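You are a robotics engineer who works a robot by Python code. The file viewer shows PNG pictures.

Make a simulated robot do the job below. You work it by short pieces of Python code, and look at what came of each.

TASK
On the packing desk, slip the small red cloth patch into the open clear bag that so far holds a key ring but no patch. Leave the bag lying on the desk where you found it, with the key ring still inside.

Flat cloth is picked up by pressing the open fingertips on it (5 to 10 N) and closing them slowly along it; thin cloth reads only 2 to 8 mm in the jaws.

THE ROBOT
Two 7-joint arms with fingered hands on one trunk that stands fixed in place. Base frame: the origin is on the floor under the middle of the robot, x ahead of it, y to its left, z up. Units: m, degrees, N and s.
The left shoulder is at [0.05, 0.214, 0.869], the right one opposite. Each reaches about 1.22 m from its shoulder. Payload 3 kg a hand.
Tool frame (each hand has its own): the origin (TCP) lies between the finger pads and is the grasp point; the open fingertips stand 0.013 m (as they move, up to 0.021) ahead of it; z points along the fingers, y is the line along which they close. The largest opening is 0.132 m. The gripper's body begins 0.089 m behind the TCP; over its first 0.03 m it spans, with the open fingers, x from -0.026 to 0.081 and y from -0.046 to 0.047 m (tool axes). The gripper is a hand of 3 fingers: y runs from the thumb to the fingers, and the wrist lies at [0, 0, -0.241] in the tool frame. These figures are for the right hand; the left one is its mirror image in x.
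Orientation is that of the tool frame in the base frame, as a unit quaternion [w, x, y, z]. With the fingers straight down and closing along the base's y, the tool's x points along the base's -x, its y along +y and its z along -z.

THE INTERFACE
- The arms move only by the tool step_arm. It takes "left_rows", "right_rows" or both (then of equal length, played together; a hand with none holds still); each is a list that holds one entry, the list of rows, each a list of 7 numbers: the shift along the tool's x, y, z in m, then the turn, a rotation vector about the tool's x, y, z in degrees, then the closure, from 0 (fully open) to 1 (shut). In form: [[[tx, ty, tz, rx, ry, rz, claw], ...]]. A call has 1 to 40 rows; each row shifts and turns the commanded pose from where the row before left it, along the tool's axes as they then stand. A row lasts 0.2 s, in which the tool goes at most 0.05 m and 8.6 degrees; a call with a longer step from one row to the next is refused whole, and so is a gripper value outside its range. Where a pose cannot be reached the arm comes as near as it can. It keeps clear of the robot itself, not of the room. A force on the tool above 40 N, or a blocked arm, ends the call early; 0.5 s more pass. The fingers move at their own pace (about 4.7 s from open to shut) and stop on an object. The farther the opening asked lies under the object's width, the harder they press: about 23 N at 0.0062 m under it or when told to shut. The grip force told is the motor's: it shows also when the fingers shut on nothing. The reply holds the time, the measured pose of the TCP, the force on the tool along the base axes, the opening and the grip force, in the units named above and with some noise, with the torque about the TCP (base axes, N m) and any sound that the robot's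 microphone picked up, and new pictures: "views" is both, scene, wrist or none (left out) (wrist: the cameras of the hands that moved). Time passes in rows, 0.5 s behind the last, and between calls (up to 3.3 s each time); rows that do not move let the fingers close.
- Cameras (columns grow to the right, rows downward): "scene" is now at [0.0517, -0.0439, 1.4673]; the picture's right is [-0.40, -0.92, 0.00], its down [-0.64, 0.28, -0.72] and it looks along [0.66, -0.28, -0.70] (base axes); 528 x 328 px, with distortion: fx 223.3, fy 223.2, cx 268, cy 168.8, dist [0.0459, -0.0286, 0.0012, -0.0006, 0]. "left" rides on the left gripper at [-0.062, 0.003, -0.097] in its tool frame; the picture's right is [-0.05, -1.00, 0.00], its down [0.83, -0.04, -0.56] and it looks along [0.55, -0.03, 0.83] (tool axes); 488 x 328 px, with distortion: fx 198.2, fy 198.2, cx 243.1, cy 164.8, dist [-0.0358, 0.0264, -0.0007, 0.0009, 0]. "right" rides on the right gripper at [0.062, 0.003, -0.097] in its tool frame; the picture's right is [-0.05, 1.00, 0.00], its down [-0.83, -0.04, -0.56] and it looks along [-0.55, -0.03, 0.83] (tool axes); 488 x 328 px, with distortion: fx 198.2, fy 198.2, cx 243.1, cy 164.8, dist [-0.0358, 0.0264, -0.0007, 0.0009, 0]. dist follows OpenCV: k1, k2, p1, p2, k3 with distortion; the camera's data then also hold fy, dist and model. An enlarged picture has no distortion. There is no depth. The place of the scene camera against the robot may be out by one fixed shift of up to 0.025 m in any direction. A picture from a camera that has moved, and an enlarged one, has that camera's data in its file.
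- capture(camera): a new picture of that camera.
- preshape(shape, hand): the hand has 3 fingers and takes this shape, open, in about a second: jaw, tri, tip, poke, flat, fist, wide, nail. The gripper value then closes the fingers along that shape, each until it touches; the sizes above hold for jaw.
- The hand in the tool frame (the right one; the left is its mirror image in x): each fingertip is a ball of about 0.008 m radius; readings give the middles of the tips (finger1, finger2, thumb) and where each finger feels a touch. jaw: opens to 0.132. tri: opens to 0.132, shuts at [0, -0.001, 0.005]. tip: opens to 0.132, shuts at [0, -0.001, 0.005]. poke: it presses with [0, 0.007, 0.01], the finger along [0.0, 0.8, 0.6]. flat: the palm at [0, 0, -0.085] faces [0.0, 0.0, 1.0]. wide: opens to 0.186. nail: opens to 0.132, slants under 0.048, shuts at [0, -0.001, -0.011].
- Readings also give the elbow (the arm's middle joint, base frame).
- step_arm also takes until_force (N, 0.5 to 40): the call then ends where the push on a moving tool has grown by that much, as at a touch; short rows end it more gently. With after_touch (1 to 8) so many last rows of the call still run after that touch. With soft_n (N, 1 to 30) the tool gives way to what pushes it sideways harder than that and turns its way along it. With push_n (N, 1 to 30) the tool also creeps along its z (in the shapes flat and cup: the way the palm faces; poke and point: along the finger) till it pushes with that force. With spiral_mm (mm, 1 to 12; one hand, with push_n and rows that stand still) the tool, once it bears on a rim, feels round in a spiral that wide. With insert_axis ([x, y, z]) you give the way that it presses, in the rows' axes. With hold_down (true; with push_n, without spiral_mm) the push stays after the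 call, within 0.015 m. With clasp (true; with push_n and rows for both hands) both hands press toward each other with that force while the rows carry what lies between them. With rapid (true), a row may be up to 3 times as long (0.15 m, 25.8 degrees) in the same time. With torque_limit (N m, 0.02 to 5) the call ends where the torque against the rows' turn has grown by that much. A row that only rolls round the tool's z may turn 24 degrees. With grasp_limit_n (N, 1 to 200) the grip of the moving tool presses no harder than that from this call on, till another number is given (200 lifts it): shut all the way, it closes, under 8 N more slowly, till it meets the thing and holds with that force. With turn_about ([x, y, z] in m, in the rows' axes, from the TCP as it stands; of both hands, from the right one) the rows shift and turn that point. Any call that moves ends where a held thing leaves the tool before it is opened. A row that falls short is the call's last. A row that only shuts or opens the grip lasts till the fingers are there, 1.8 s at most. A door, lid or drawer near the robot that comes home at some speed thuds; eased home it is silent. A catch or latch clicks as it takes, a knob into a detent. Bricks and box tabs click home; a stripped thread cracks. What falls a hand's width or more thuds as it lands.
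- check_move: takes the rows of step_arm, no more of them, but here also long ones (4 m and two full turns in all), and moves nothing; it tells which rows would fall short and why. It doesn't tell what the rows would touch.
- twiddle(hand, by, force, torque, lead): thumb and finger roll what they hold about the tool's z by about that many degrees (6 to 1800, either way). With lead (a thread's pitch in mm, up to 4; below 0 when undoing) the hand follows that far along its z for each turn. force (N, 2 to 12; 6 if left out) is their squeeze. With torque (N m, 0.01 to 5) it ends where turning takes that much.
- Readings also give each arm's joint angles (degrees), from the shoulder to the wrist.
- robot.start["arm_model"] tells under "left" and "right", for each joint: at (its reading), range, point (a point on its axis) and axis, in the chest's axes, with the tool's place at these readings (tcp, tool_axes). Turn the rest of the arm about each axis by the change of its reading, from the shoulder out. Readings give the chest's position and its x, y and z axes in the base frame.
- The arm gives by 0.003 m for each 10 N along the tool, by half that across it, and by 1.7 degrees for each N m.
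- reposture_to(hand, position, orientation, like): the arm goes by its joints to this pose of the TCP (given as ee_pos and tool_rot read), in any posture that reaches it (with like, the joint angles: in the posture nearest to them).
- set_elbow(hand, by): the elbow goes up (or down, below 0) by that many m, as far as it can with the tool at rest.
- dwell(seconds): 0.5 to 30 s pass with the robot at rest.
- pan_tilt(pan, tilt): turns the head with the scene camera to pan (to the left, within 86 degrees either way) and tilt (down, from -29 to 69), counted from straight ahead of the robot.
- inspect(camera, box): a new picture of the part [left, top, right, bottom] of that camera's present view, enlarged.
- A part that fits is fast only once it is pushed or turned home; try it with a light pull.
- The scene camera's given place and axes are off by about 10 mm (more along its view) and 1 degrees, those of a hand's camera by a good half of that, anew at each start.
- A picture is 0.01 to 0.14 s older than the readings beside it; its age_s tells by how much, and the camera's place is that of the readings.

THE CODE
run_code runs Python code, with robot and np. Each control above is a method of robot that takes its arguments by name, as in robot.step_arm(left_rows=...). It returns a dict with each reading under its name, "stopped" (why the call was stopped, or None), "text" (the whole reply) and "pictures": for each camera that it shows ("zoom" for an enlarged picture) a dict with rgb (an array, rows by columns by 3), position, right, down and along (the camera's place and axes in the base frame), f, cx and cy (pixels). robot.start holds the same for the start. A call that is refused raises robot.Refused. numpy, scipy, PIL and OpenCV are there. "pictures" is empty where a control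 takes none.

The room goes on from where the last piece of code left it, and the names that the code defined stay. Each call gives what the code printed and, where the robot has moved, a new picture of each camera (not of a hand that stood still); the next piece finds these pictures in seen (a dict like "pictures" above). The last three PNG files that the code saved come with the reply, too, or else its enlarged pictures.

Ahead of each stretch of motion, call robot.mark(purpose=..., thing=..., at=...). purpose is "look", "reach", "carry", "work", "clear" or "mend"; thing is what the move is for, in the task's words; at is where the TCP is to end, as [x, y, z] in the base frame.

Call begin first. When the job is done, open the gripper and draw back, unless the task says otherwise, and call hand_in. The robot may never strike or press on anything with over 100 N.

Request:
begin()

```text
The code runs in /workdir/runs/start0.
clock: 0.0
left_ee_pos: [0.7667, 0.3137, 0.9499]
left_tool_rot: [0.0, 0.028, 1.0, 0.0]
left_force: [-0.1, -0.4, 0.6]
left_torque: [0.05, -0.03, -0.02]
left_width: 0.132
left_finger_force: 0.1
left_shape: jaw
left_fingertips: [[-0.012, 0.074, 0.0052], [0.0117, 0.0736, 0.0049], [0.0003, -0.0746, 0.0042]]
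left_joint angles: [8.4, 18.9, -0.3, 7.3, 0.3, 31.3, 78.9]
left_elbow: [0.5234, 0.2782, 1.2802]
right_ee_pos: [0.5372, -0.3299, 0.946]
right_tool_rot: [0.001, 0.028, 1.0, -0.001]
right_force: [-0.4, 0.3, 0.0]
right_torque: [0.02, -0.02, -0.01]
right_width: 0.1315
right_finger_force: 0.1
right_shape: jaw
right_fingertips: [[0.0122, 0.074, 0.0053], [-0.0124, 0.0742, 0.0053], [0.0001, -0.0756, 0.0035]]
right_joint angles: [15.7, 6.6, -2.8, 25.0, 6.1, 20.0, -103.6]
right_elbow: [0.3474, -0.2736, 1.3876]
chest position: [0.0013, 0.0, 0.9536]
chest axes: [[1.0, 0.0, 0.0], [0.0, 1.0, 0.0], [0.0, 0.0, 1.0]]
head pan, tilt: [-23.4, 44.2]
at 0 s; pictures: scene, right, left
```

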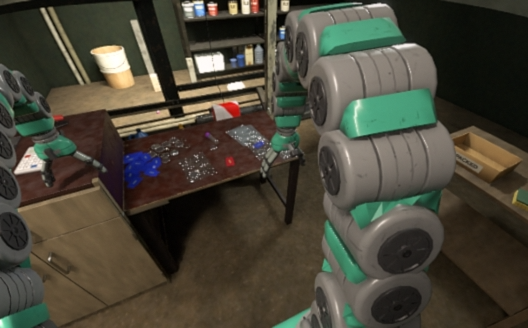

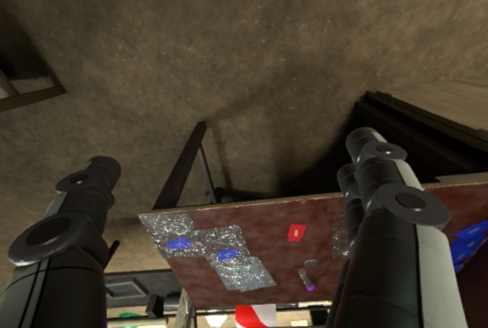

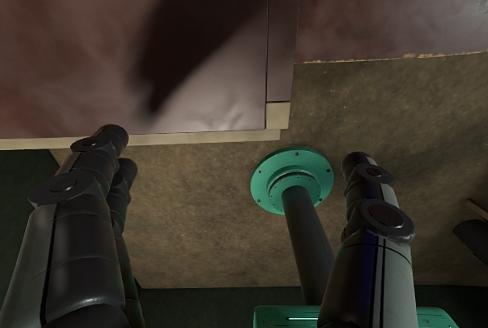

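```python
from PIL import Image
import json
print(robot.start.keys())
print(robot.start['arm_model'])
for k,p in robot.start['pictures'].items():
    print(k,{a:b for a,b in p.items() if a!='rgb'})
r=robot.inspect(camera='scene',box=[110,90,310,215])
Image.fromarray(r['pictures']['zoom']['rgb']).save('a.png')
print({a:b for a,b in r['pictures']['zoom'].items() if a!='rgb'}, r['pictures']['zoom']['rgb'].shape)
r=robot.inspect(camera='scene',box=[160,130,250,190])
z1=r['pictures']['zoom']
Image.fromarray(r['pictures']['zoom']['rgb']).save('b.png')
r=robot.inspect(camera='right',box=[130,180,360,320])
Image.fromarray(r['pictures']['zoom']['rgb']).save('c.png')
```

```text
dict_keys(['stopped', 'text', 'clock', 'left_ee_pos', 'left_tool_rot', 'left_force', 'left_torque', 'left_width', 'left_finger_force', 'left_shape', 'left_fingertips', 'left_joint angles', 'left_elbow', 'right_ee_pos', 'right_tool_rot', 'right_force', 'right_torque', 'right_width', 'right_finger_force', 'right_shape', 'right_fingertips', 'right_joint angles', 'right_elbow', 'chest position', 'chest axes', 'head pan, tilt', 'pictures', 'arm_model'])
{'left': {'at': [8.35, 18.95, -0.3, 7.34, 0.33, 31.26, 78.9], 'range': [[-141.0, 141.0], [-24.0, 37.0], [-36.0, 36.0], [-17.0, 37.0], [-164.0, 164.0], [-39.0, 39.0], [-172.0, 172.0]], 'point': [[0.05, 0.2137, -0.085], [0.1204, 0.2241, 0.1314], [0.2459, 0.2421, 0.2143], [0.5212, 0.2794, 0.3274], [0.5961, 0.2897, 0.3324], [0.7664, 0.3132, 0.237], [0.7664, 0.3132, 0.177]], 'axis': [[0.0, 0.0, 1.0], [-0.4358, 2.9682, 0.0], [-1.0823, -0.1589, 1.6743], [-0.5465, 3.9624, 0.0228], [-0.9885, -0.136, -0.0662], [-0.4088, 2.972, 0.0], [-0.0001, 0.0, 1.0]], 'slides': [False, False, False, False, False, False, False], 'tcp': [0.7664, 0.3132, -0.0043], 'tool_axes': [[-0.9984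, 0.0571, -0.0001], [0.0571, 0.9984, 0.0], [0.0001, 0.0, -1.0]]}, 'right': {'at': [15.72, 6.64, -2.82, 25.02, 6.11, 20.02, -103.58], 'range': [[-141.0, 141.0], [-24.0, 37.0], [-36.0, 36.0], [-17.0, 37.0], [-164.0, 164.0], [-39.0, 39.0], [-172.0, 172.0]], 'point': [[0.05, -0.2138, -0.085], [0.0752, -0.2208, 0.149], [0.1259, -0.2312, 0.2914], [0.3487, -0.2723, 0.4347], [0.4115, -0.2913, 0.3969], [0.5373, -0.3294, 0.235], [0.5373, -0.3294, 0.175]], 'axis': [[0.0, 0.0, -1.0], [0.8127, 2.8878, 0.0], [1.81, -0.5094, -0.6815], [0.9497, 3.8681, -0.369], [0.8294, -0.2512, -0.4989], [0.8697, 2.8712, 0.0001], [-0.0001, 0.0001, -1.0]], 'slides': [False, False, False, False, False, False, False], 'tcp': [0.5373, -0.3294, -0.0063], 'tool_axes': [[-0.9984, 0.0571, 0.0001], [0.0571, 0.9984, 0.0001], [-0.0001, 0.0001, -1.0]]}}
scene {'position': array([ 0.0517, -0.0439,  1.4673]), 'right': array([-0.3966, -0.918 ,  0.    ]), 'down': array([-0.6394,  0.2762, -0.7175]), 'along': array([ 0.6587, -0.2846, -0.6966]), 'f': 223.3, 'cx': 268.0, 'cy': 168.8, 'fy': 223.2, 'dist': array([ 0.0459, -0.0286,  0.0012, -0.0006,  0.    ]), 'model': 'radial', 'age_s': 0.033}
right {'position': array([ 0.4764, -0.3228,  1.0441]), 'right': array([1.091e-01, 9.941e-01, 4.000e-04]), 'down': array([ 0.8272, -0.0911,  0.5544]), 'along': array([ 0.5512, -0.0601, -0.8322]), 'f': 198.2, 'cx': 243.1, 'cy': 164.8, 'fy': 198.2, 'dist': array([-0.0358,  0.0264, -0.0007,  0.0009,  0.    ]), 'model': 'radial', 'age_s': 0.035}
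left {'position': array([0.8294, 0.3136, 1.0459]), 'right': array([-0.0036, -1.    ,  0.001 ]), 'down': array([-0.8314,  0.0036,  0.5557]), 'along': array([-0.5557,  0.0013, -0.8314]), 'f': 198.2, 'cx': 243.1, 'cy': 164.8, 'fy': 198.2, 'dist': array([-0.0358,  0.0264, -0.0007,  0.0009,  0.    ]), 'model': 'radial', 'age_s': 0.02}
{'position': array([ 0.0517, -0.0439,  1.4673]), 'right': array([-0.3966, -0.918 ,  0.    ]), 'down': array([-0.6394,  0.2762, -0.7175]), 'along': array([ 0.6587, -0.2846, -0.6966]), 'f': 588.9, 'cx': 413.5, 'cy': 206.8, 'age_s': 0.033} (328, 528, 3)
at 0 s; pictures: a.png, b.png, c.png
```

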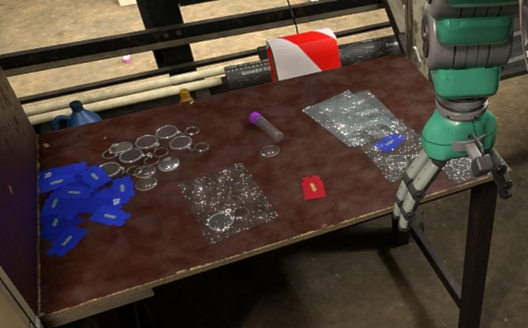

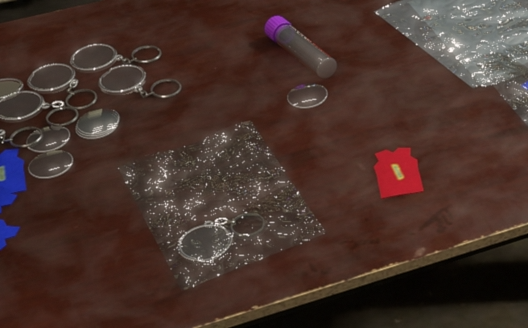

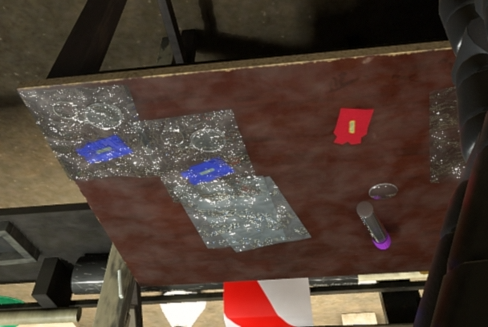

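```python
import cv2
from scipy.spatial.transform import Rotation as Rot
def ray(p,u,v):
    if 'dist' in p:
        K=np.array([[p['f'],0,p['cx']],[0,p.get('fy',p['f']),p['cy']],[0,0,1]])
        x,y=cv2.undistortPoints(np.array([[[u,v]]],float),K,np.array(p['dist']))[0,0]
    else:
        x=(u-p['cx'])/p['f']; y=(v-p['cy'])/p.get('fy',p['f'])
    d=np.array(p['along'])+x*np.array(p['right'])+y*np.array(p['down'])
    return np.array(p['position']),d/np.linalg.norm(d)
def onz(p,u,v,z):
    o,d=ray(p,u,v); return o+d*(z-o[2])/d[2]
def tri(*obs):
    A=np.zeros((3,3));b=np.zeros(3)
    rs=[ray(*o) for o in obs]
    for o,d in rs:
        M=np.eye(3)-np.outer(d,d);A+=M;b+=M@o
    X=np.linalg.solve(A,b)
    return X,[np.linalg.norm(np.cross(X-o,d)) for o,d in rs]
def proj(p,X):
    d=np.array(X)-p['position']
    x=d@p['right']/(d@p['along']);y=d@p['down']/(d@p['along'])
    if 'dist' in p:
        k1,k2,p1,p2,k3=p['dist'];r2=x*x+y*y;s=1+k1*r2+k2*r2*r2
        x,y=x*s+2*p1*x*y+p2*(r2+2*x*x),y*s+p1*(r2+2*y*y)+2*p2*x*y
    return np.array([p['cx']+p['f']*x,p['cy']+p.get('fy',p['f'])*y])
def zoom(cam,box,name=None,s=2):
    z=robot.inspect(camera=cam,box=box)['pictures']['zoom']
    if name:
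        im=Image.fromarray(z['rgb']); im.resize((im.width*s,im.height*s),Image.LANCZOS).save(name)
    return z
np.set_printoptions(precision=4,suppress=True)
z2=r['pictures']['zoom']
print(tri((z1,398,172),(z2,352,127)))
print(tri((z1,307,96),(z2,383,190)))
print(tri((z1,326,232),(z2,430,93)))
print(tri((z1,251,121),(z2,430,181)))
za=zoom('scene',[172,145,226,185],'a.png')
zb=zoom('right',[275,215,355,268],'b.png')
zc=zoom('scene',[210,150,246,172],'c.png')
```

```text
(array([ 0.9693, -0.216 ,  0.6616]), [np.float64(0.016111503772946203), np.float64(0.01611150377294637)])
(array([ 1.1085, -0.1632,  0.6747]), [np.float64(0.01837782271348527), np.float64(0.018377822713485467)])
(array([ 0.9001, -0.1255,  0.673 ]), [np.float64(0.01343957151929551), np.float64(0.013439571519295541)])
(array([ 1.0839, -0.0988,  0.6797]), [np.float64(0.01722221552769736), np.float64(0.017222215527697364)])
at 0 s; pictures: a.png, b.png, c.png
```

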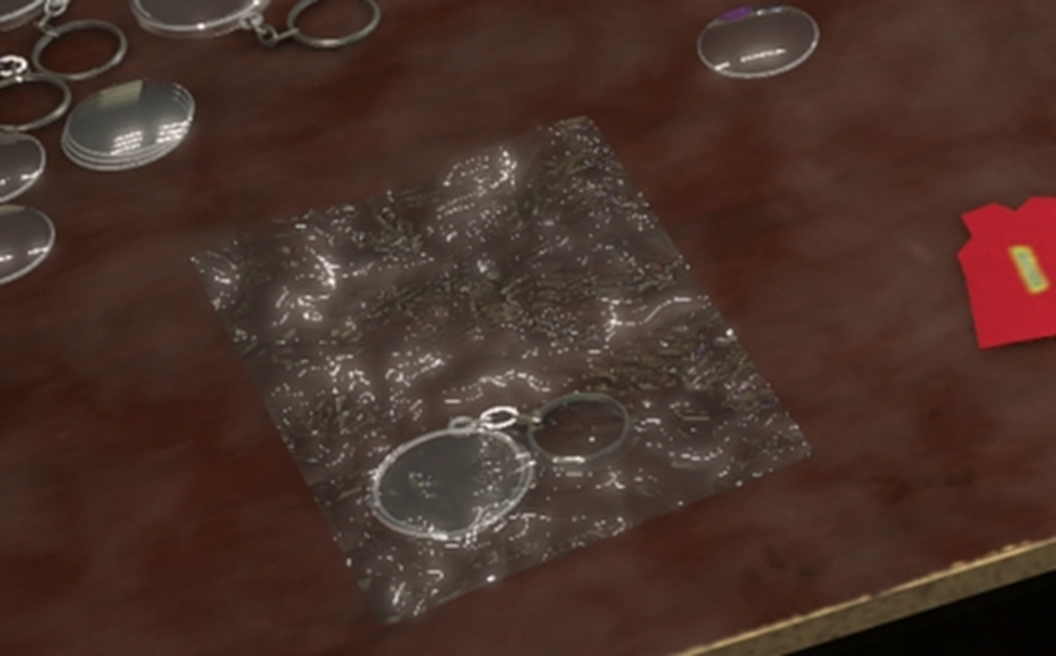

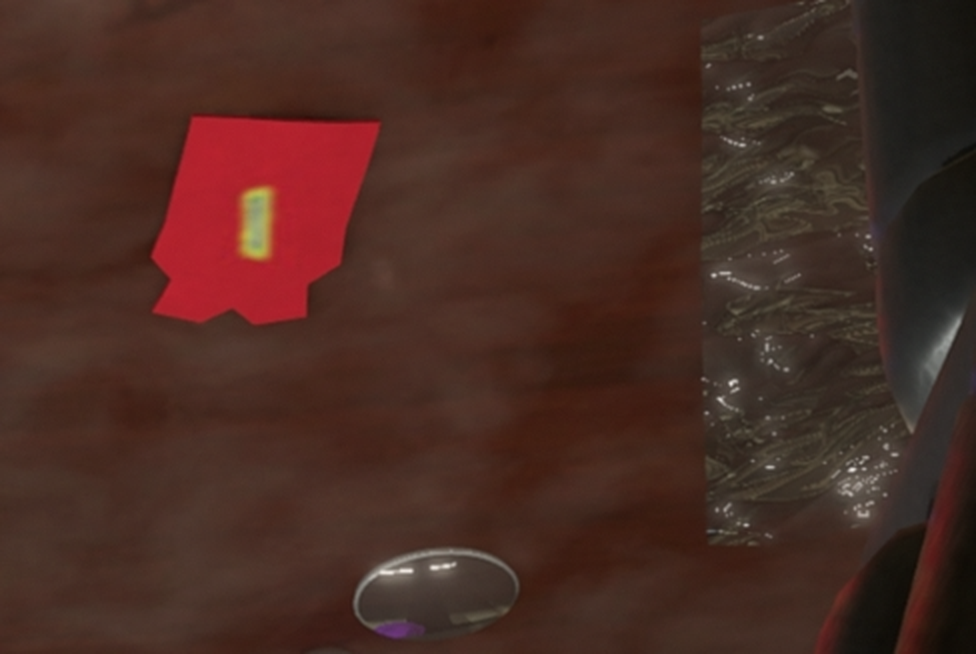

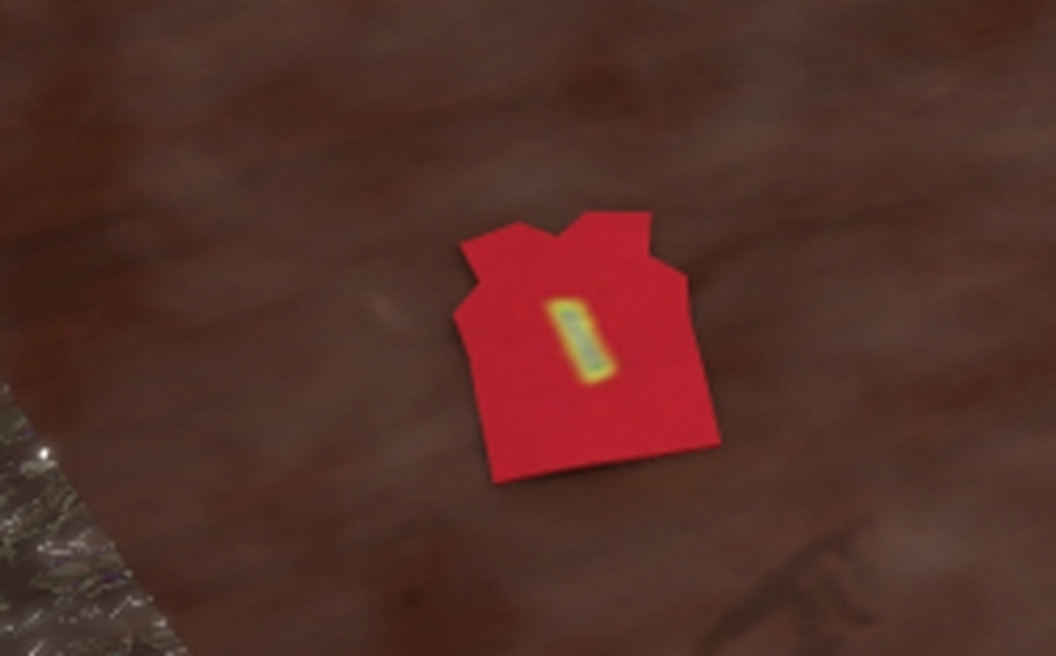

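```python
def zavg(cam,box,name=None,n=6,s=2,gain=1.0,gamma=1.0):
    zs=[robot.inspect(camera=cam,box=box)['pictures']['zoom'] for i in range(n)]
    a=np.mean([z['rgb'].astype(float) for z in zs],0)
    z=dict(zs[0]); z['rgb']=a.astype(np.uint8)
    if name:
        b=np.clip(255*((a*gain)/255)**gamma,0,255).astype(np.uint8)
        im=Image.fromarray(b); im.resize((im.width*s,im.height*s),Image.LANCZOS).save(name)
    return z
zd=zavg('scene',[174,148,214,173],'a.png',gain=1.8)
ze=zavg('scene',[184,160,224,185],'b.png',gain=1.8)
zf=zavg('right',[135,205,285,300],'c.png',gain=1.2)
for z in (0.67,0.70):
  print([onz(za,u/2,v/2,z) for u,v in [(190,258),(590,115),(812,455),(385,625)]])
  print([onz(zb,u/2,v/2,z) for u,v in [(703,20),(708,545),(192,116),(380,123),(306,317),(152,312)]])
  print([onz(zc,u/2,v/2,z) for u,v in [(720,443),(494,484),(460,243),(652,212)]])
```

```text
[array([1.0504, 0.0414, 0.67  ]), array([ 1.0711, -0.0922,  0.67  ]), array([ 0.8822, -0.1213,  0.67  ]), array([0.8628, 0.0105, 0.67  ])]
[array([ 0.9216, -0.1215,  0.67  ]), array([ 1.1385, -0.0899,  0.67  ]), array([ 0.9421, -0.2367,  0.67  ]), array([ 0.9495, -0.1924,  0.67  ]), array([ 1.0227, -0.2061,  0.67  ]), array([ 1.0163, -0.245 ,  0.67  ])]
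[array([ 0.9017, -0.2215,  0.67  ]), array([ 0.9073, -0.1818,  0.67  ]), array([ 0.972 , -0.1937,  0.67  ]), array([ 0.9664, -0.2285,  0.67  ])]
[array([1.0128, 0.0382, 0.7   ]), array([ 1.0328, -0.0904,  0.7   ]), array([ 0.8509, -0.1184,  0.7   ]), array([0.8322, 0.0084, 0.7   ])]
[array([ 0.8859, -0.1376,  0.7   ]), array([ 1.0854, -0.1086,  0.7   ]), array([ 0.9047, -0.2436,  0.7   ]), array([ 0.9115, -0.2029,  0.7   ]), array([ 0.9789, -0.2154,  0.7   ]), array([ 0.973 , -0.2512,  0.7   ])]
[array([ 0.8697, -0.2148,  0.7   ]), array([ 0.8751, -0.1766,  0.7   ]), array([ 0.9374, -0.1881,  0.7   ]), array([ 0.9319, -0.2216,  0.7   ])]
at 0 s; pictures: a.png, b.png, c.png
```

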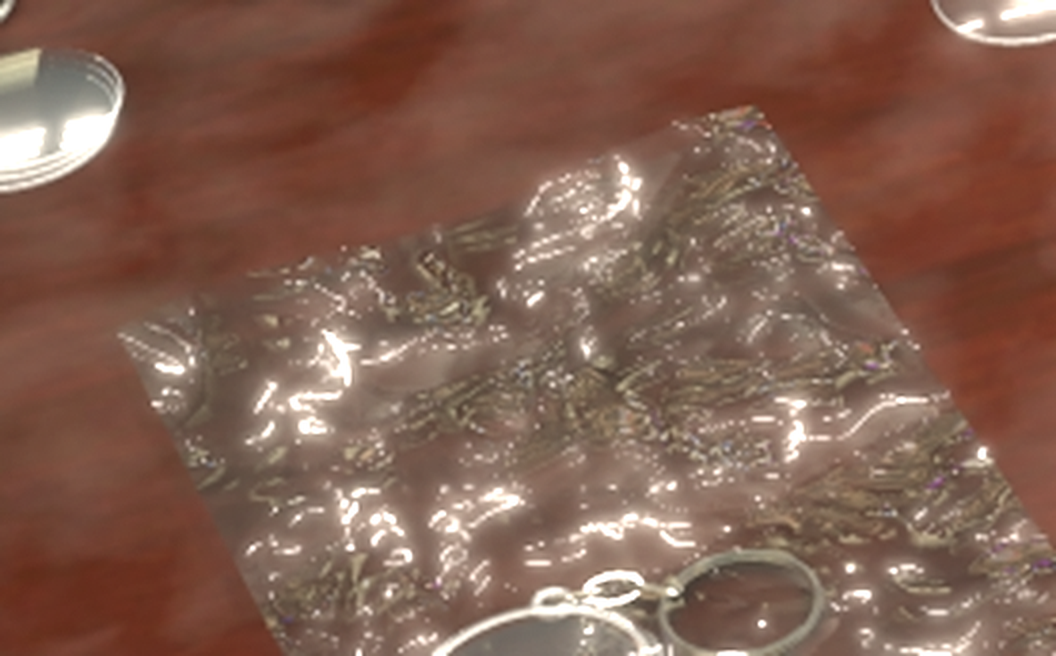

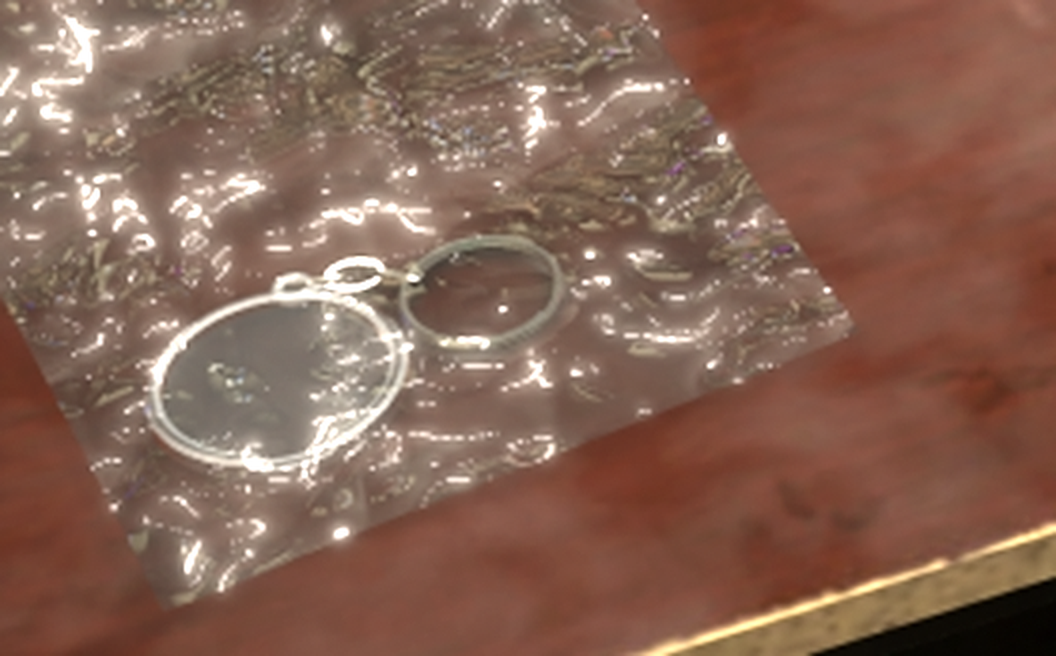

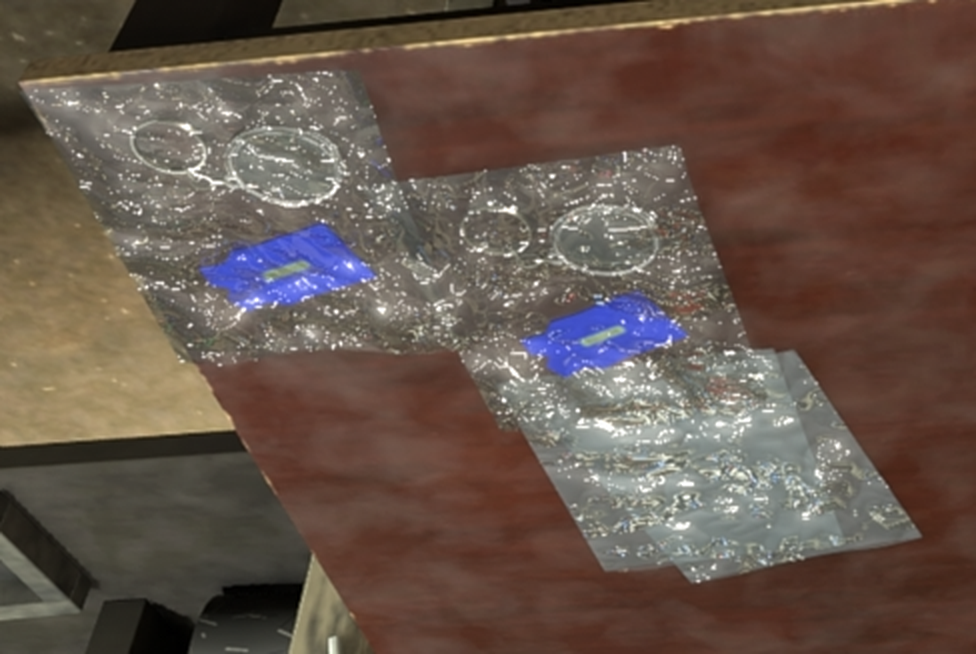

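```python
S=robot.start
def Rq(q): return Rot.from_quat([q[1],q[2],q[3],q[0]])
def tips(s,h): return np.array(s[h+'_ee_pos'])+Rq(s[h+'_tool_rot']).apply(np.array(s[h+'_fingertips']))
zg=zavg('scene',[230,125,326,185],'a.png',gain=1.2,n=3)
zh=zavg('scene',[10,120,138,200],'b.png',gain=1.2,n=3)
print([proj(zg,t)*2 for t in tips(S,'right')])
print([proj(zh,t)*2 for t in tips(S,'left')])
zi=zavg('scene',[0,0,330,205],'c.png',gain=1.3,n=3)
```

```text
[array([434.2344, 526.6273]), array([405.9415, 473.7561]), array([857.7252, 382.8504])]
[array([362.0807, 470.3016]), array([344.5693, 511.5526]), array([780.851 , 398.0176])]
at 0 s; pictures: a.png, b.png, c.png
```

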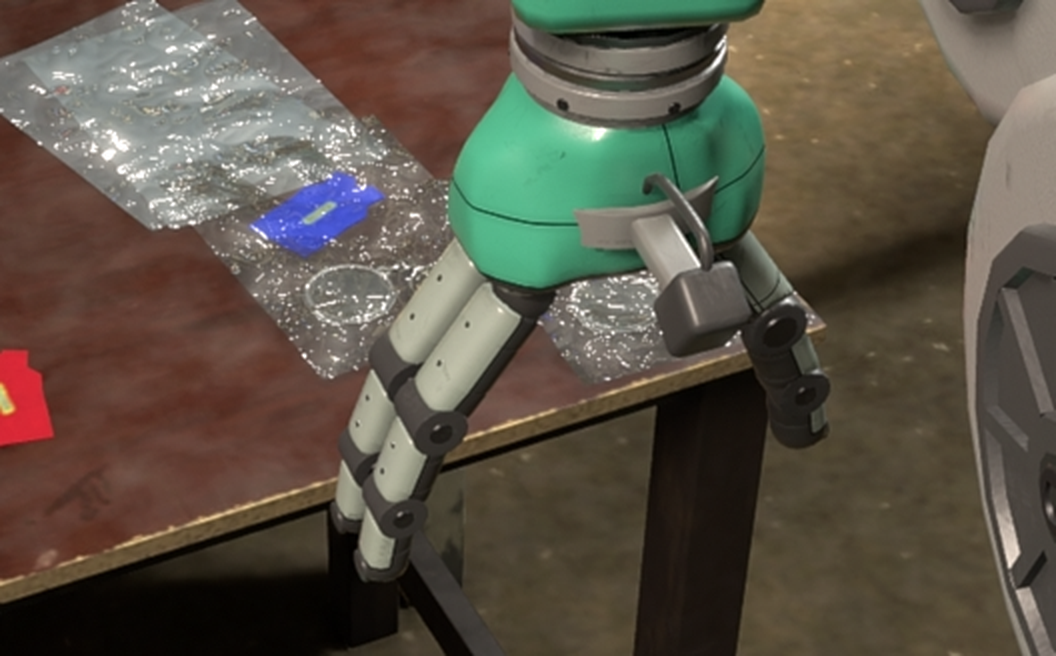

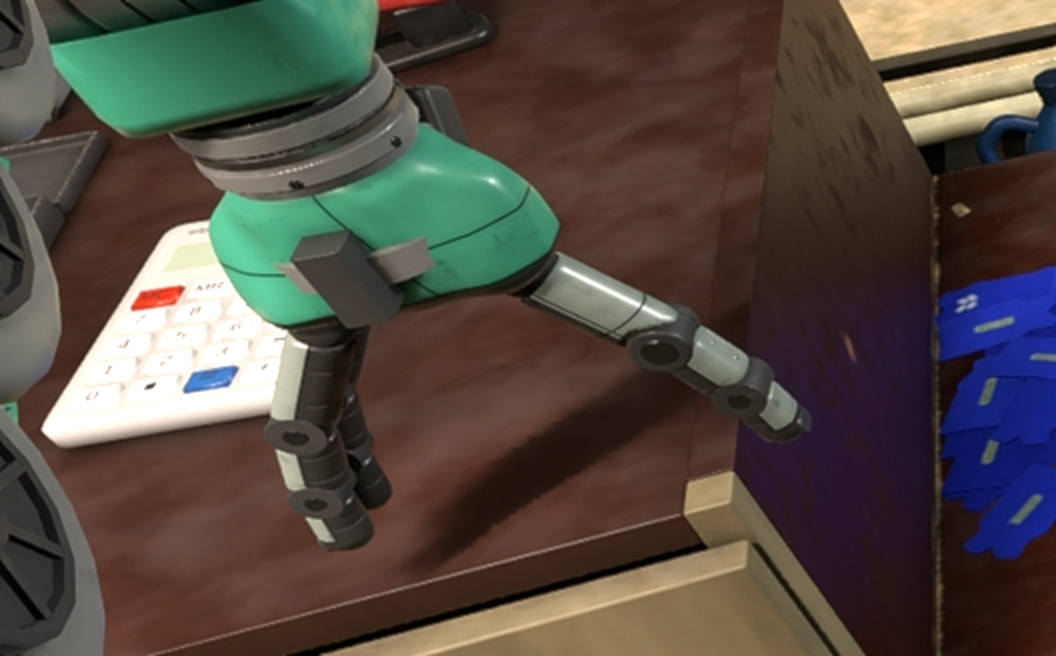

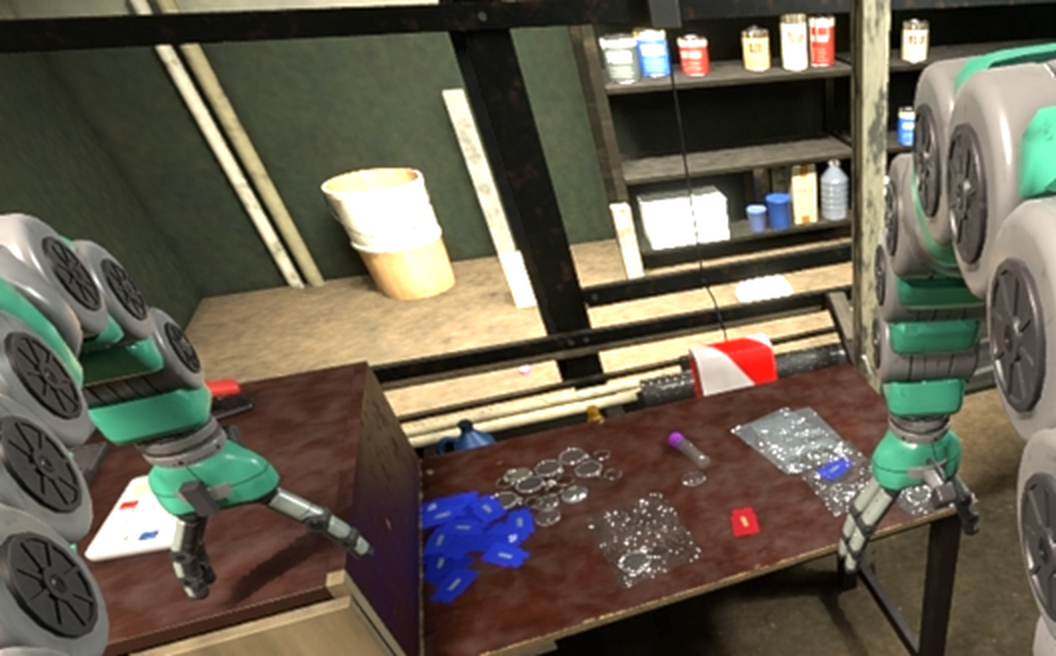

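```python
from scipy.optimize import least_squares
def adj(p,x):
    # x: shift (3, camera axes), rotvec(3, camera axes)
    M=np.array([p['right'],p['down'],p['along']]).T
    q=dict(p); q['position']=np.array(p['position'])+M@x[:3]
    M2=M@Rot.from_rotvec(x[3:6]).as_matrix()
    q['right'],q['down'],q['along']=M2.T
    return q
known=[(zg,t,np.array(o)/2) for t,o in zip(tips(S,'right'),[(380,563),(349,513),(800,425)])]+[(zh,t,np.array(o)/2) for t,o in zip(tips(S,'left'),[(368,485),(347,527),(782,420)])]
pairs=[((zc,720/2,443/2),(zb,192/2,116/2)),((zc,494/2,484/2),(zb,380/2,123/2)),((zc,460/2,243/2),(zb,306/2,317/2)),((zc,652/2,212/2),(zb,152/2,312/2)),
((za,812/2,455/2),(zb,703/2,20/2)),((za,590/2,115/2),(zb,708/2,545/2)),((za,758/2,42/2),(zb,436/2,594/2)),
((zg,320/2,213/2),(zf,602/2,336/2)),((zg,351/2,295/2),(zf,607/2,240/2)),((zg,324/2,380/2),(zf,680/2,146/2)),((zg,826/2,326/2),(zf,20/2,83/2)),((zg,150/2,230/2),(zf,795/2,351/2))]
def res(x):
    out=[]
    for p,X,o in known: out+=list((proj(adj(p,x[:6]),X)-o)/p['f']/0.002)
    for a,b in pairs:
        out+=list((onz(adj(a[0],x[:6]),a[1],a[2],x[12])-onz(adj(b[0],x[6:12]),b[1],b[2],x[12]))[:2]/0.0015)
    out+=list(x[:3]/0.015)+list(x[3:6]/0.015)+list(x[6:9]/0.005)+list(x[9:12]/0.008)
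    return np.array(out)
sol=least_squares(res,np.r_[np.zeros(12),0.72]);X0=sol.x
print(X0,np.round(sol.fun,1)); print(np.sqrt(np.diag(np.linalg.inv(sol.jac.T@sol.jac))))
CS=X0[:6];CR=X0[6:12];ZD=X0[12]
print('bag',[onz(adj(za,CS),u/2,v/2,ZD) for u,v in [(190,258),(590,115),(812,455),(385,625)]])
print('patch',[onz(adj(zc,CS),u/2,v/2,ZD) for u,v in [(720,443),(494,484),(460,243),(652,212)]])
def topdown(p,x0,x1,y0,y1,z,res=0.0005):
    xs=np.arange(x1,x0,-res);ys=np.arange(y1,y0,-res)
    P=np.stack(list(np.meshgrid(xs,ys,indexing='ij'))+[np.full((len(xs),len(ys)),z)],-1)
    d=P-p['position']
    x=d@p['right']/(d@p['along']);y=d@p['down']/(d@p['along'])
    if 'dist' in p:
        k1,k2,p1,p2,k3=p['dist'];r2=x*x+y*y;s=1+k1*r2+k2*r2*r2
        x,y=x*s+2*p1*x*y+p2*(r2+2*x*x),y*s+p1*(r2+2*y*y)+2*p2*x*y
    return cv2.remap(p['rgb'],(p['cx']+p['f']*x).astype(np.float32),(p['cy']+p.get('fy',p['f'])*y).astype(np.float32),cv2.INTER_CUBIC)
def grid(im,x0,x1,y0,y1,res,step=0.05):
    im=im.copy()
    for x in np.arange(np.ceil(x0/step)*step,x1,step):
        r_=int(round((x1-x)/res)); cv2.line(im,(0,r_),(15,r_),(0,255,0),1); cv2.putText(im,'%.2f'%x,(16,r_+4),0,0.4,(0,255,0))
        for y in np.arange(np.ceil(y0/step)*step,y1,step):
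            c=int(round((y1-y)/res)); cv2.circle(im,(c,r_),1,(0,255,0),-1)
    for y in np.arange(np.ceil(y0/step)*step,y1,step):
        c=int(round((y1-y)/res)); cv2.putText(im,'%.2f'%y,(c-15,12),0,0.4,(0,255,0))
    return im
zj=zavg('scene',[110,100,290,212],n=3)
im=topdown(adj(zj,CS),0.7,1.25,-0.5,0.3,ZD,0.0007)
Image.fromarray(grid(np.clip(im*1.4,0,255).astype(np.uint8),0.7,1.25,-0.5,0.3,0.0007)).save('a.png')
```

```text
[ 0.0128  0.0033 -0.0233  0.0199  0.0046 -0.006   0.005  -0.0051  0.0025
  0.0052  0.0009 -0.0112  0.7001] [ 0.2  0.1  1.2 -0.2 -1.   0.4 -0.2  0.5  0.7 -0.1 -1.2 -0.2  0.6  0.7
  0.   0.7  0.4  0.5  0.4  0.5 -0.4 -1.2 -0.9 -1.5  0.4  0.9  0.2  0.2
 -0.9 -0.6 -0.6 -0.8 -0.1  0.   0.7  0.8  0.9  0.2 -1.6  1.3  0.3 -0.4
  1.  -1.   0.5  0.6  0.1 -1.4]
[0.0052 0.0057 0.0038 0.0073 0.0062 0.0018 0.0032 0.0024 0.0048 0.0058
 0.0053 0.0028 0.0069]
bag [array([1.0374, 0.0262, 0.7001]), array([ 1.0611, -0.1072,  0.7001]), array([ 0.8695, -0.1363,  0.7001]), array([ 0.8477, -0.005 ,  0.7001])]
patch [array([ 0.891 , -0.2365,  0.7001]), array([ 0.8961, -0.1968,  0.7001]), array([ 0.9621, -0.2089,  0.7001]), array([ 0.9569, -0.2438,  0.7001])]
at 0 s; pictures: a.png
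```

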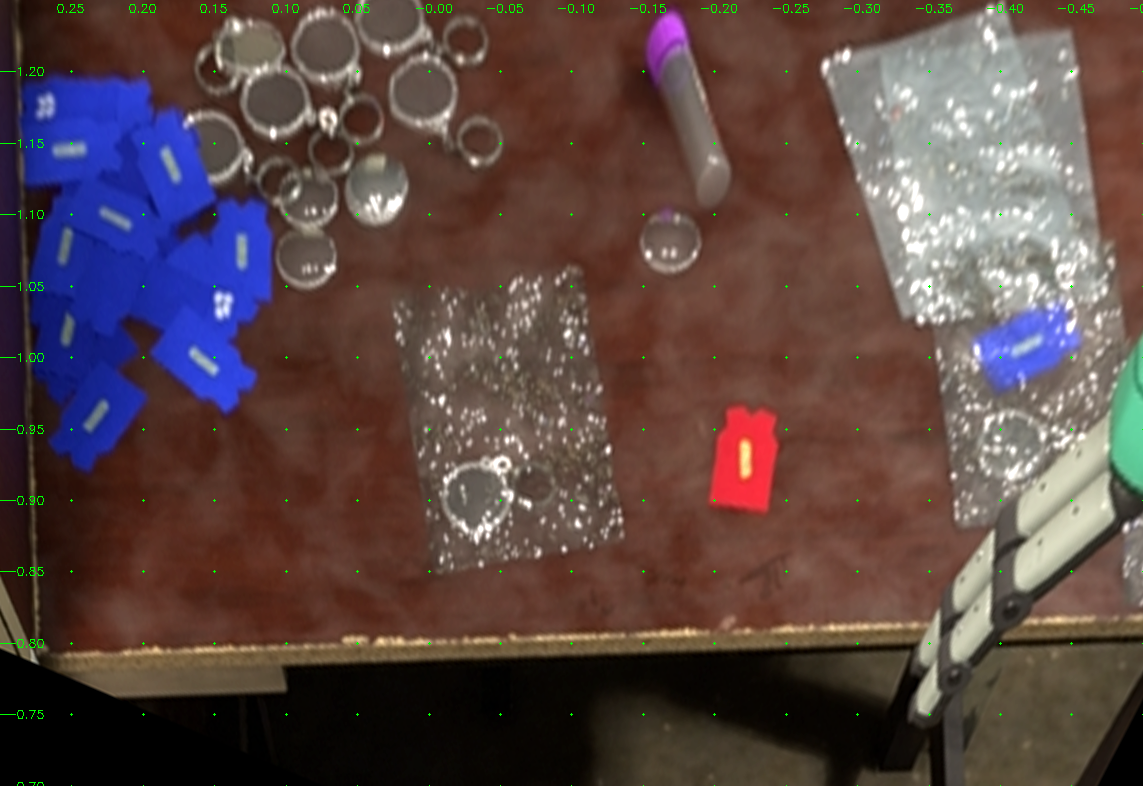

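```python
cmd={h:[np.array(S[h+'_ee_pos']),Rq(S[h+'_tool_rot']),0.0] for h in ('left','right')}
def frame(z,y):
    z=np.array(z,float);z/=np.linalg.norm(z);y=np.array(y,float);y-=z*(y@z);y/=np.linalg.norm(y)
    return Rot.from_matrix(np.array([np.cross(y,z),y,z]).T)
def row(p0,R0,p1,R1,c):
    return [float(v) for v in list(R0.inv().apply(np.array(p1)-p0))+list((R0.inv()*R1).as_rotvec(degrees=True))+[c]]
def chk(h,p,R,n=10):
    p0,R0,c=cmd[h]; rv=(R0.inv()*R).as_rotvec()
    ps=[(p0+(np.array(p)-p0)*t,R0*Rot.from_rotvec(rv*t)) for t in np.linspace(0,1,n+1)]
    rows=[row(*ps[i],*ps[i+1],c) for i in range(n)]
    return robot.check_move(**{h+'_rows':[rows]})
r=chk('right',[0.93,-0.22,0.713],frame([0,0,-1],[0,1,0]));print(r)
for x in (0.95,1.0,1.04,1.08,1.12):
    print(x,chk('left',[x,-0.04,0.713],frame([0,0,-1],[0,1,0]))['text'])
```

```text
{'stopped': None, 'text': "right hand would fall short: row 9, 10 (row 9: the arm can't take that pose from this posture; short by 0.036 m and 0.0 degrees; no clear posture reaches the last pose from here; it does with the tool turned by [0.0, -15.0, 0.0] degrees about the base axes)\nright fingertips at the last pose, as now bent (base frame): [[0.918, -0.145, 0.709], [0.942, -0.145, 0.709], [0.93, -0.294, 0.71]]", 'right hand would fall short': "row 9, 10 (row 9: the arm can't take that pose from this posture; short by 0.036 m and 0.0 degrees; no clear posture reaches the last pose from here; it does with the tool turned by [0.0, -15.0, 0.0] degrees about the base axes)", 'right fingertips at the last pose, as now bent (base frame)': [[0.918, -0.145, 0.709], [0.942, -0.145, 0.709], [0.93, -0.294, 0.71]], 'pictures': {}}
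0.95 left hand would fall short: row 5, 6, 7, 8, 9, 10 (row 5: joint 6 at its end (1 is at the shoulder); short by 0.019 m and 0.0 degrees; no clear posture reaches the last pose from here; it does with the tool turned by [0.0, -30.0, 0.0] degrees about the base axes)
left fingertips at the last pose, as now bent (base frame): [[0.961, 0.033, 0.707], [0.937, 0.033, 0.707], [0.949, -0.116, 0.708]]
1.0 left hand would fall short: row 4, 5, 6, 7, 8, 9, 10 (row 4: the arm can't take that pose from this posture; short by 0.025 m and 0.0 degrees; no clear posture reaches the last pose from here)
left fingertips at the last pose, as now bent (base frame): [[1.011, 0.033, 0.707], [0.987, 0.033, 0.707], [0.999, -0.116, 0.708]]
1.04 left hand would fall short: row 3, 4, 5, 6, 7, 8, 9, 10 (row 3: joint 6 at its end (1 is at the shoulder); short by 0.007 m and 0.0 degrees; no clear posture reaches the last pose from here)
left fingertips at the last pose, as now bent (base frame): [[1.051, 0.033, 0.707], [1.027, 0.033, 0.707], [1.039, -0.116, 0.708]]
1.08 left hand would fall short: row 3, 4, 5, 6, 7, 8, 9, 10 (row 3: joint 6 at its end (1 is at the shoulder); short by 0.031 m and 0.0 degrees; no clear posture reaches the last pose from here)
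left fingertips at the last pose, as now bent (base frame): [[1.091, 0.033, 0.707], [1.067, 0.033, 0.707], [1.079, -0.116, 0.708]]
1.12 left hand would fall short: row 3, 4, 5, 6, 7, 8, 9, 10 (row 3: joint 6 at its end (1 is at the shoulder); short by 0.051 m and 0.0 degrees; no clear posture reaches the last pose from here)
left fingertips at the last pose, as now bent (base frame): [[1.131, 0.033, 0.707], [1.107, 0.033, 0.707], [1.119, -0.116, 0.708]]
at 0 s; pictures: scene
```

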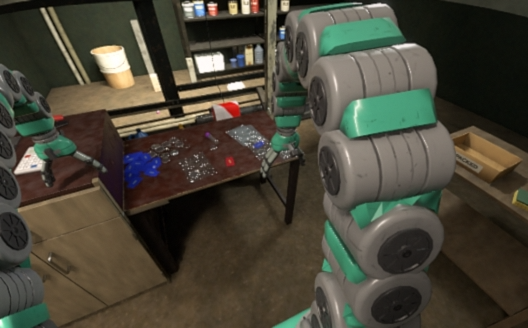

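```python
SH={'left':np.array([0.05,0.214,0.869]),'right':np.array([0.05,-0.214,0.869])}
def lean(h,p,t,roll=0,az=None):
    d=np.array(p)-SH[h]; a=np.arctan2(d[1],d[0]) if az is None else np.radians(az)
    t=np.radians(t)
    return frame([np.sin(t)*np.cos(a),np.sin(t)*np.sin(a),-np.cos(t)],[-np.sin(a),np.cos(a),0])*Rot.from_euler('z',roll,degrees=True)
def ok(h,p,R):
    t=chk(h,p,R,6)['text']; return 'fall short' not in t
def mint(h,p):
    lo,hi=-20,70
    if not ok(h,p,lean(h,p,hi)): return None
    while hi-lo>1.5:
        m=(lo+hi)/2
        if ok(h,p,lean(h,p,m)): hi=m
        else: lo=m
    return round(hi)
print('patch',mint('right',[0.93,-0.22,0.71]),mint('right',[0.9,-0.22,0.71]))
for h in ('left','right'):
  for z in (0.71,0.8,0.9):
    print(h,z,[(x,mint(h,[x,-0.05,z])) for x in (0.75,0.8,0.85,0.9,0.95,1.0,1.04,1.08,1.12)])
print(robot.capture(camera='scene')['text'])
```

```text
patch 14 8
left 0.71 [(0.75, -13), (0.8, -3), (0.85, 5), (0.9, 15), (0.95, 26), (1.0, 38), (1.04, 50), (1.08, None), (1.12, None)]
left 0.8 [(0.75, -12), (0.8, -2), (0.85, 7), (0.9, 17), (0.95, 26), (1.0, 38), (1.04, 48), (1.08, 63), (1.12, None)]
left 0.9 [(0.75, -7), (0.8, 1), (0.85, 10), (0.9, 19), (0.95, 29), (1.0, 39), (1.04, 49), (1.08, 62), (1.12, None)]
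right 0.71 [(0.75, -19), (0.8, -9), (0.85, 1), (0.9, 11), (0.95, 21), (1.0, 32), (1.04, 43), (1.08, 60), (1.12, None)]
right 0.8 [(0.75, -16), (0.8, -7), (0.85, 2), (0.9, 11), (0.95, 22), (1.0, 32), (1.04, 42), (1.08, 55), (1.12, None)]
right 0.9 [(0.75, -12), (0.8, -3), (0.85, 5), (0.9, 15), (0.95, 25), (1.0, 35), (1.04, 43), (1.08, 55), (1.12, None)]
taken
at 0 s; pictures: scene
```

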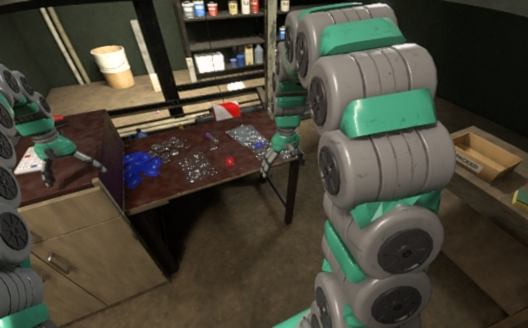

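```python
robot.mark(purpose='reach',thing='red cloth patch',at=[0.91,-0.22,0.71])
r=robot.preshape(shape='tip',hand='right');print(r['text'])
```

```text
clock: 0.9
left_ee_pos: [0.7667, 0.3137, 0.9499]
left_tool_rot: [0.0, 0.028, 1.0, 0.0]
left_force: [0.5, 0.0, -0.3]
left_torque: [-0.02, 0.01, 0.0]
left_width: 0.132
left_finger_force: 0.1
left_shape: jaw
left_fingertips: [[-0.012, 0.074, 0.0052], [0.0117, 0.0736, 0.0049], [0.0003, -0.0746, 0.0042]]
left_joint angles: [8.4, 18.9, -0.3, 7.3, 0.3, 31.3, 78.9]
left_elbow: [0.5234, 0.2782, 1.2802]
right_ee_pos: [0.5371, -0.3299, 0.946]
right_tool_rot: [0.001, 0.028, 1.0, -0.001]
right_force: [0.1, 0.7, 0.2]
right_torque: [0.03, -0.04, -0.03]
right_width: 0.1315
right_finger_force: 0.2
right_shape: tip
right_fingertips: [[0.0122, 0.074, 0.0053], [-0.0124, 0.0742, 0.0053], [0.0001, -0.0756, 0.0035]]
right_joint angles: [15.7, 6.6, -2.8, 25.0, 6.1, 20.0, -103.6]
right_elbow: [0.3474, -0.2736, 1.3876]
chest position: [0.0013, 0.0, 0.9536]
chest axes: [[1.0, 0.0, 0.0], [0.0, 1.0, 0.0], [0.0, 0.0, 1.0]]
head pan, tilt: [-23.4, 44.2]
at 1 s; pictures: scene
```

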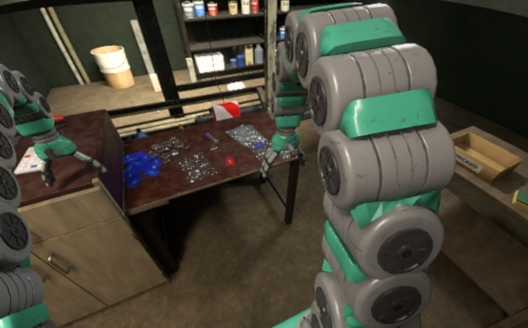

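```python
from scipy.interpolate import PchipInterpolator
from scipy.spatial.transform import Slerp
def plan(h,wps,c=None,n=None,v=0.03,w=6.0,ease=True):
    p0,R0,c0=cmd[h]
    ps=[p0]+[np.array(a[0],float) for a in wps]; Rs=[R0]+[a[1] for a in wps]
    d=[max(np.linalg.norm(ps[i+1]-ps[i])/v,np.degrees((Rs[i].inv()*Rs[i+1]).magnitude())/w,1e-3) for i in range(len(wps))]
    s=np.r_[0,np.cumsum(d)]
    if n is None: n=max(2,int(np.ceil(s[-1]*(1.25 if ease else 1))))
    t=np.linspace(0,1,n+1)
    if ease:
        vel=np.minimum(1,np.minimum((np.arange(n)+0.7)/(0.22*n+0.5),(n-np.arange(n)-0.3)/(0.22*n+0.5))); t=np.r_[0,np.cumsum(vel)]/vel.sum()
    t=np.clip(t,0,1)*s[-1]
    P=PchipInterpolator(s,np.array(ps))(t); RR=Slerp(s,Rot.concatenate(Rs))(t)
    c=c0 if c is None else c
    cs=np.linspace(c0,c,n+1)
    return [row(P[i],RR[i],P[i+1],RR[i+1],cs[i+1]) for i in range(n)],[ps[-1],Rs[-1],c]
def brief(r,hs=('left','right')):
    print('t',r.get('clock'),'stopped:',r['stopped'])
    for h in hs:
        print(h,r[h+'_ee_pos'],'F',r[h+'_force'],'w',r[h+'_width'],'ff',r[h+'_finger_force'],'J',r[h+'_joint angles']); print('  tips',r[h+'_fingertips'],'\n  world',np.round(tips(r,h),4).tolist())
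    for k in r:
        if k not in S: print(' ',k,':',r[k])
def go(left=None,right=None,cl=None,cr=None,n=None,v=0.03,w=6.0,ease=True,dry=False,**kw):
    global last
    job={h:(a,c) for h,a,c in (('left',left,cl),('right',right,cr)) if a is not None}
    if n is None: n=max(len(plan(h,a,c,None,v,w,ease)[0]) for h,(a,c) in job.items())
    pl={h:plan(h,a,c,n,v,w,ease) for h,(a,c) in job.items()}
    args={h+'_rows':[pl[h][0]] for h in pl}
    t=robot.check_move(**args)['text']
    if dry or 'fall short' in t:
        print('NOT MOVED',n,t); return None
    r=robot.step_arm(**args,**kw); last=r
    for h in pl:
        if r['stopped'] or 'push_n' in kw or 'soft_n' in kw: cmd[h]=[np.array(r[h+'_ee_pos']),Rq(r[h+'_tool_rot']),pl[h][1][2]]
        else: cmd[h]=pl[h][1]
    brief(r,list(pl)); return r
robot.mark(purpose='reach',thing='red cloth patch',at=[0.78,-0.235,0.82])
p=[0.78,-0.235,0.82]
r=go(right=[(p,lean('right',p,15,az=0))],cr=0.72,n=18)
```

```text
t 5.0 stopped: None
right [0.7822, -0.2336, 0.8216] F [-0.7, -0.1, -0.1] w 0.0371 ff 0.0 J [7.3, 16.8, -4.7, 17.6, 8.7, 14.7, -94.7]
  tips [[0.0113, 0.0251, 0.004], [-0.0116, 0.0257, 0.0035], [0.0, -0.0231, 0.0028]] 
  world [[0.7722, -0.2085, 0.815], [0.7942, -0.2079, 0.8214], [0.783, -0.2567, 0.8187]]
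  right joints allow a turn about the tool's z of : [270.0, -80.0]
at 5 s; pictures: scene, right
```

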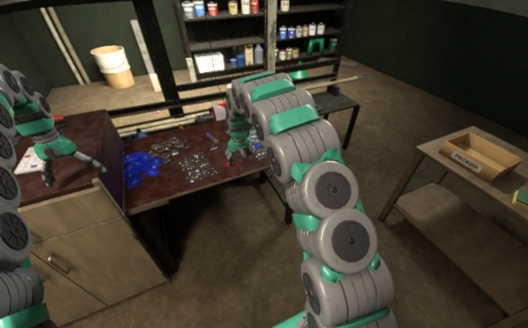

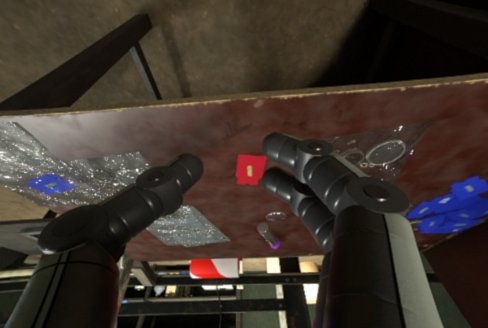

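```python
pr1=seen['right']
zk=zavg('right',[320,110,440,190],'a.png',gain=1.7,n=4)
zl=zavg('right',[210,140,300,200],'b.png',gain=1.3,n=4)
Image.open('a.png').rotate(180).save('a.png')
```

```text
at 5 s; pictures: b.png, a.png
```

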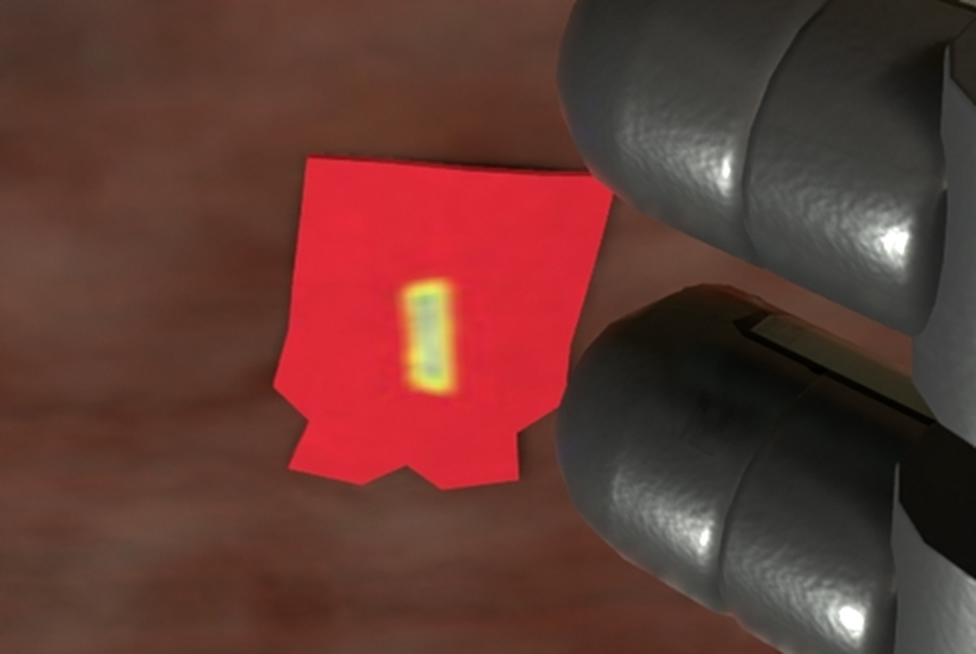

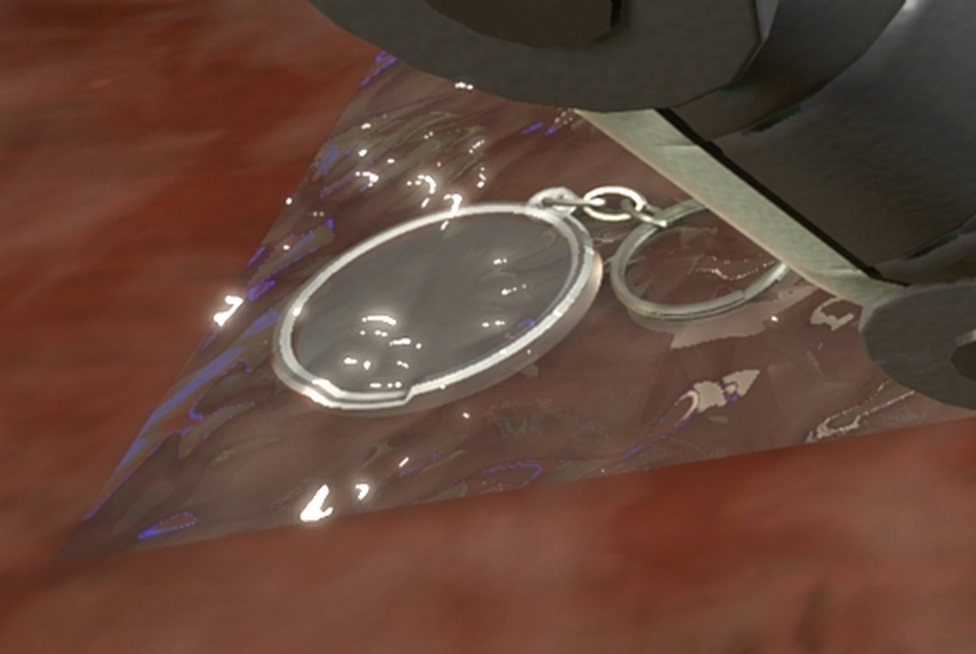

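```python
pl0=S['pictures']['left']
print(tri((adj(zh,CS),690/2,484/2),(pl0,267,103)),tri((adj(zh,CS),733/2,472/2),(pl0,290,102)))
# patch from two right-camera views
for a,b in [((192,116),(308,157)),((306,317),(519,480)),((152,312),(289,467)),((233,309),(408,465))]:
    print(tri((zb,a[0]/2,a[1]/2),(zl,b[0]/2,b[1]/2)),tri((adj(zb,CR),a[0]/2,a[1]/2),(adj(zl,CR),b[0]/2,b[1]/2)))
p1=[0.83,0.12,0.945];p2=[0.975,-0.025,0.785]
wl=[(p1,lean('left',p1,20,az=-6)),(p2,lean('left',p2,48,az=-8))]
go(left=wl,cl=0.6,dry=True)
```

```text
(array([0.7882, 0.2947, 0.9034]), [np.float64(0.001903210576812196), np.float64(0.0019032105768121105)]) (array([0.7889, 0.2783, 0.9034]), [np.float64(0.0019157992121623675), np.float64(0.0019157992121623033)])
(array([ 0.8956, -0.2444,  0.7055]), [np.float64(0.0016177787122687208), np.float64(0.0016177787122688815)]) (array([ 0.8891, -0.238 ,  0.7011]), [np.float64(0.00022209083081158452), np.float64(0.00022209083081174412)])
(array([ 0.9767, -0.2155,  0.6998]), [np.float64(0.0013693900915757522), np.float64(0.0013693900915759702)]) (array([ 0.9594, -0.2101,  0.7017]), [np.float64(0.00018540612475933879), np.float64(0.00018540612475964822)])
(array([ 0.9679, -0.2516,  0.7018]), [np.float64(0.001416088720827407), np.float64(0.0014160887208273392)]) (array([ 0.9549, -0.2448,  0.7012]), [np.float64(0.00013283716009065047), np.float64(0.0001328371600905565)])
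(array([ 0.9686, -0.233 ,  0.702 ]), [np.float64(0.001443169125178316), np.float64(0.0014431691251780667)]) (array([ 0.954 , -0.2268,  0.7023]), [np.float64(0.00012112028626919373), np.float64(0.0001211202862692828)])
NOT MOVED 20 every row is in reach
left fingertips at the last pose, as now bent (base frame): [[0.996, 0.046, 0.79], [0.98, 0.048, 0.772], [0.967, -0.1, 0.782]]
at 5 s; pictures: scene
```

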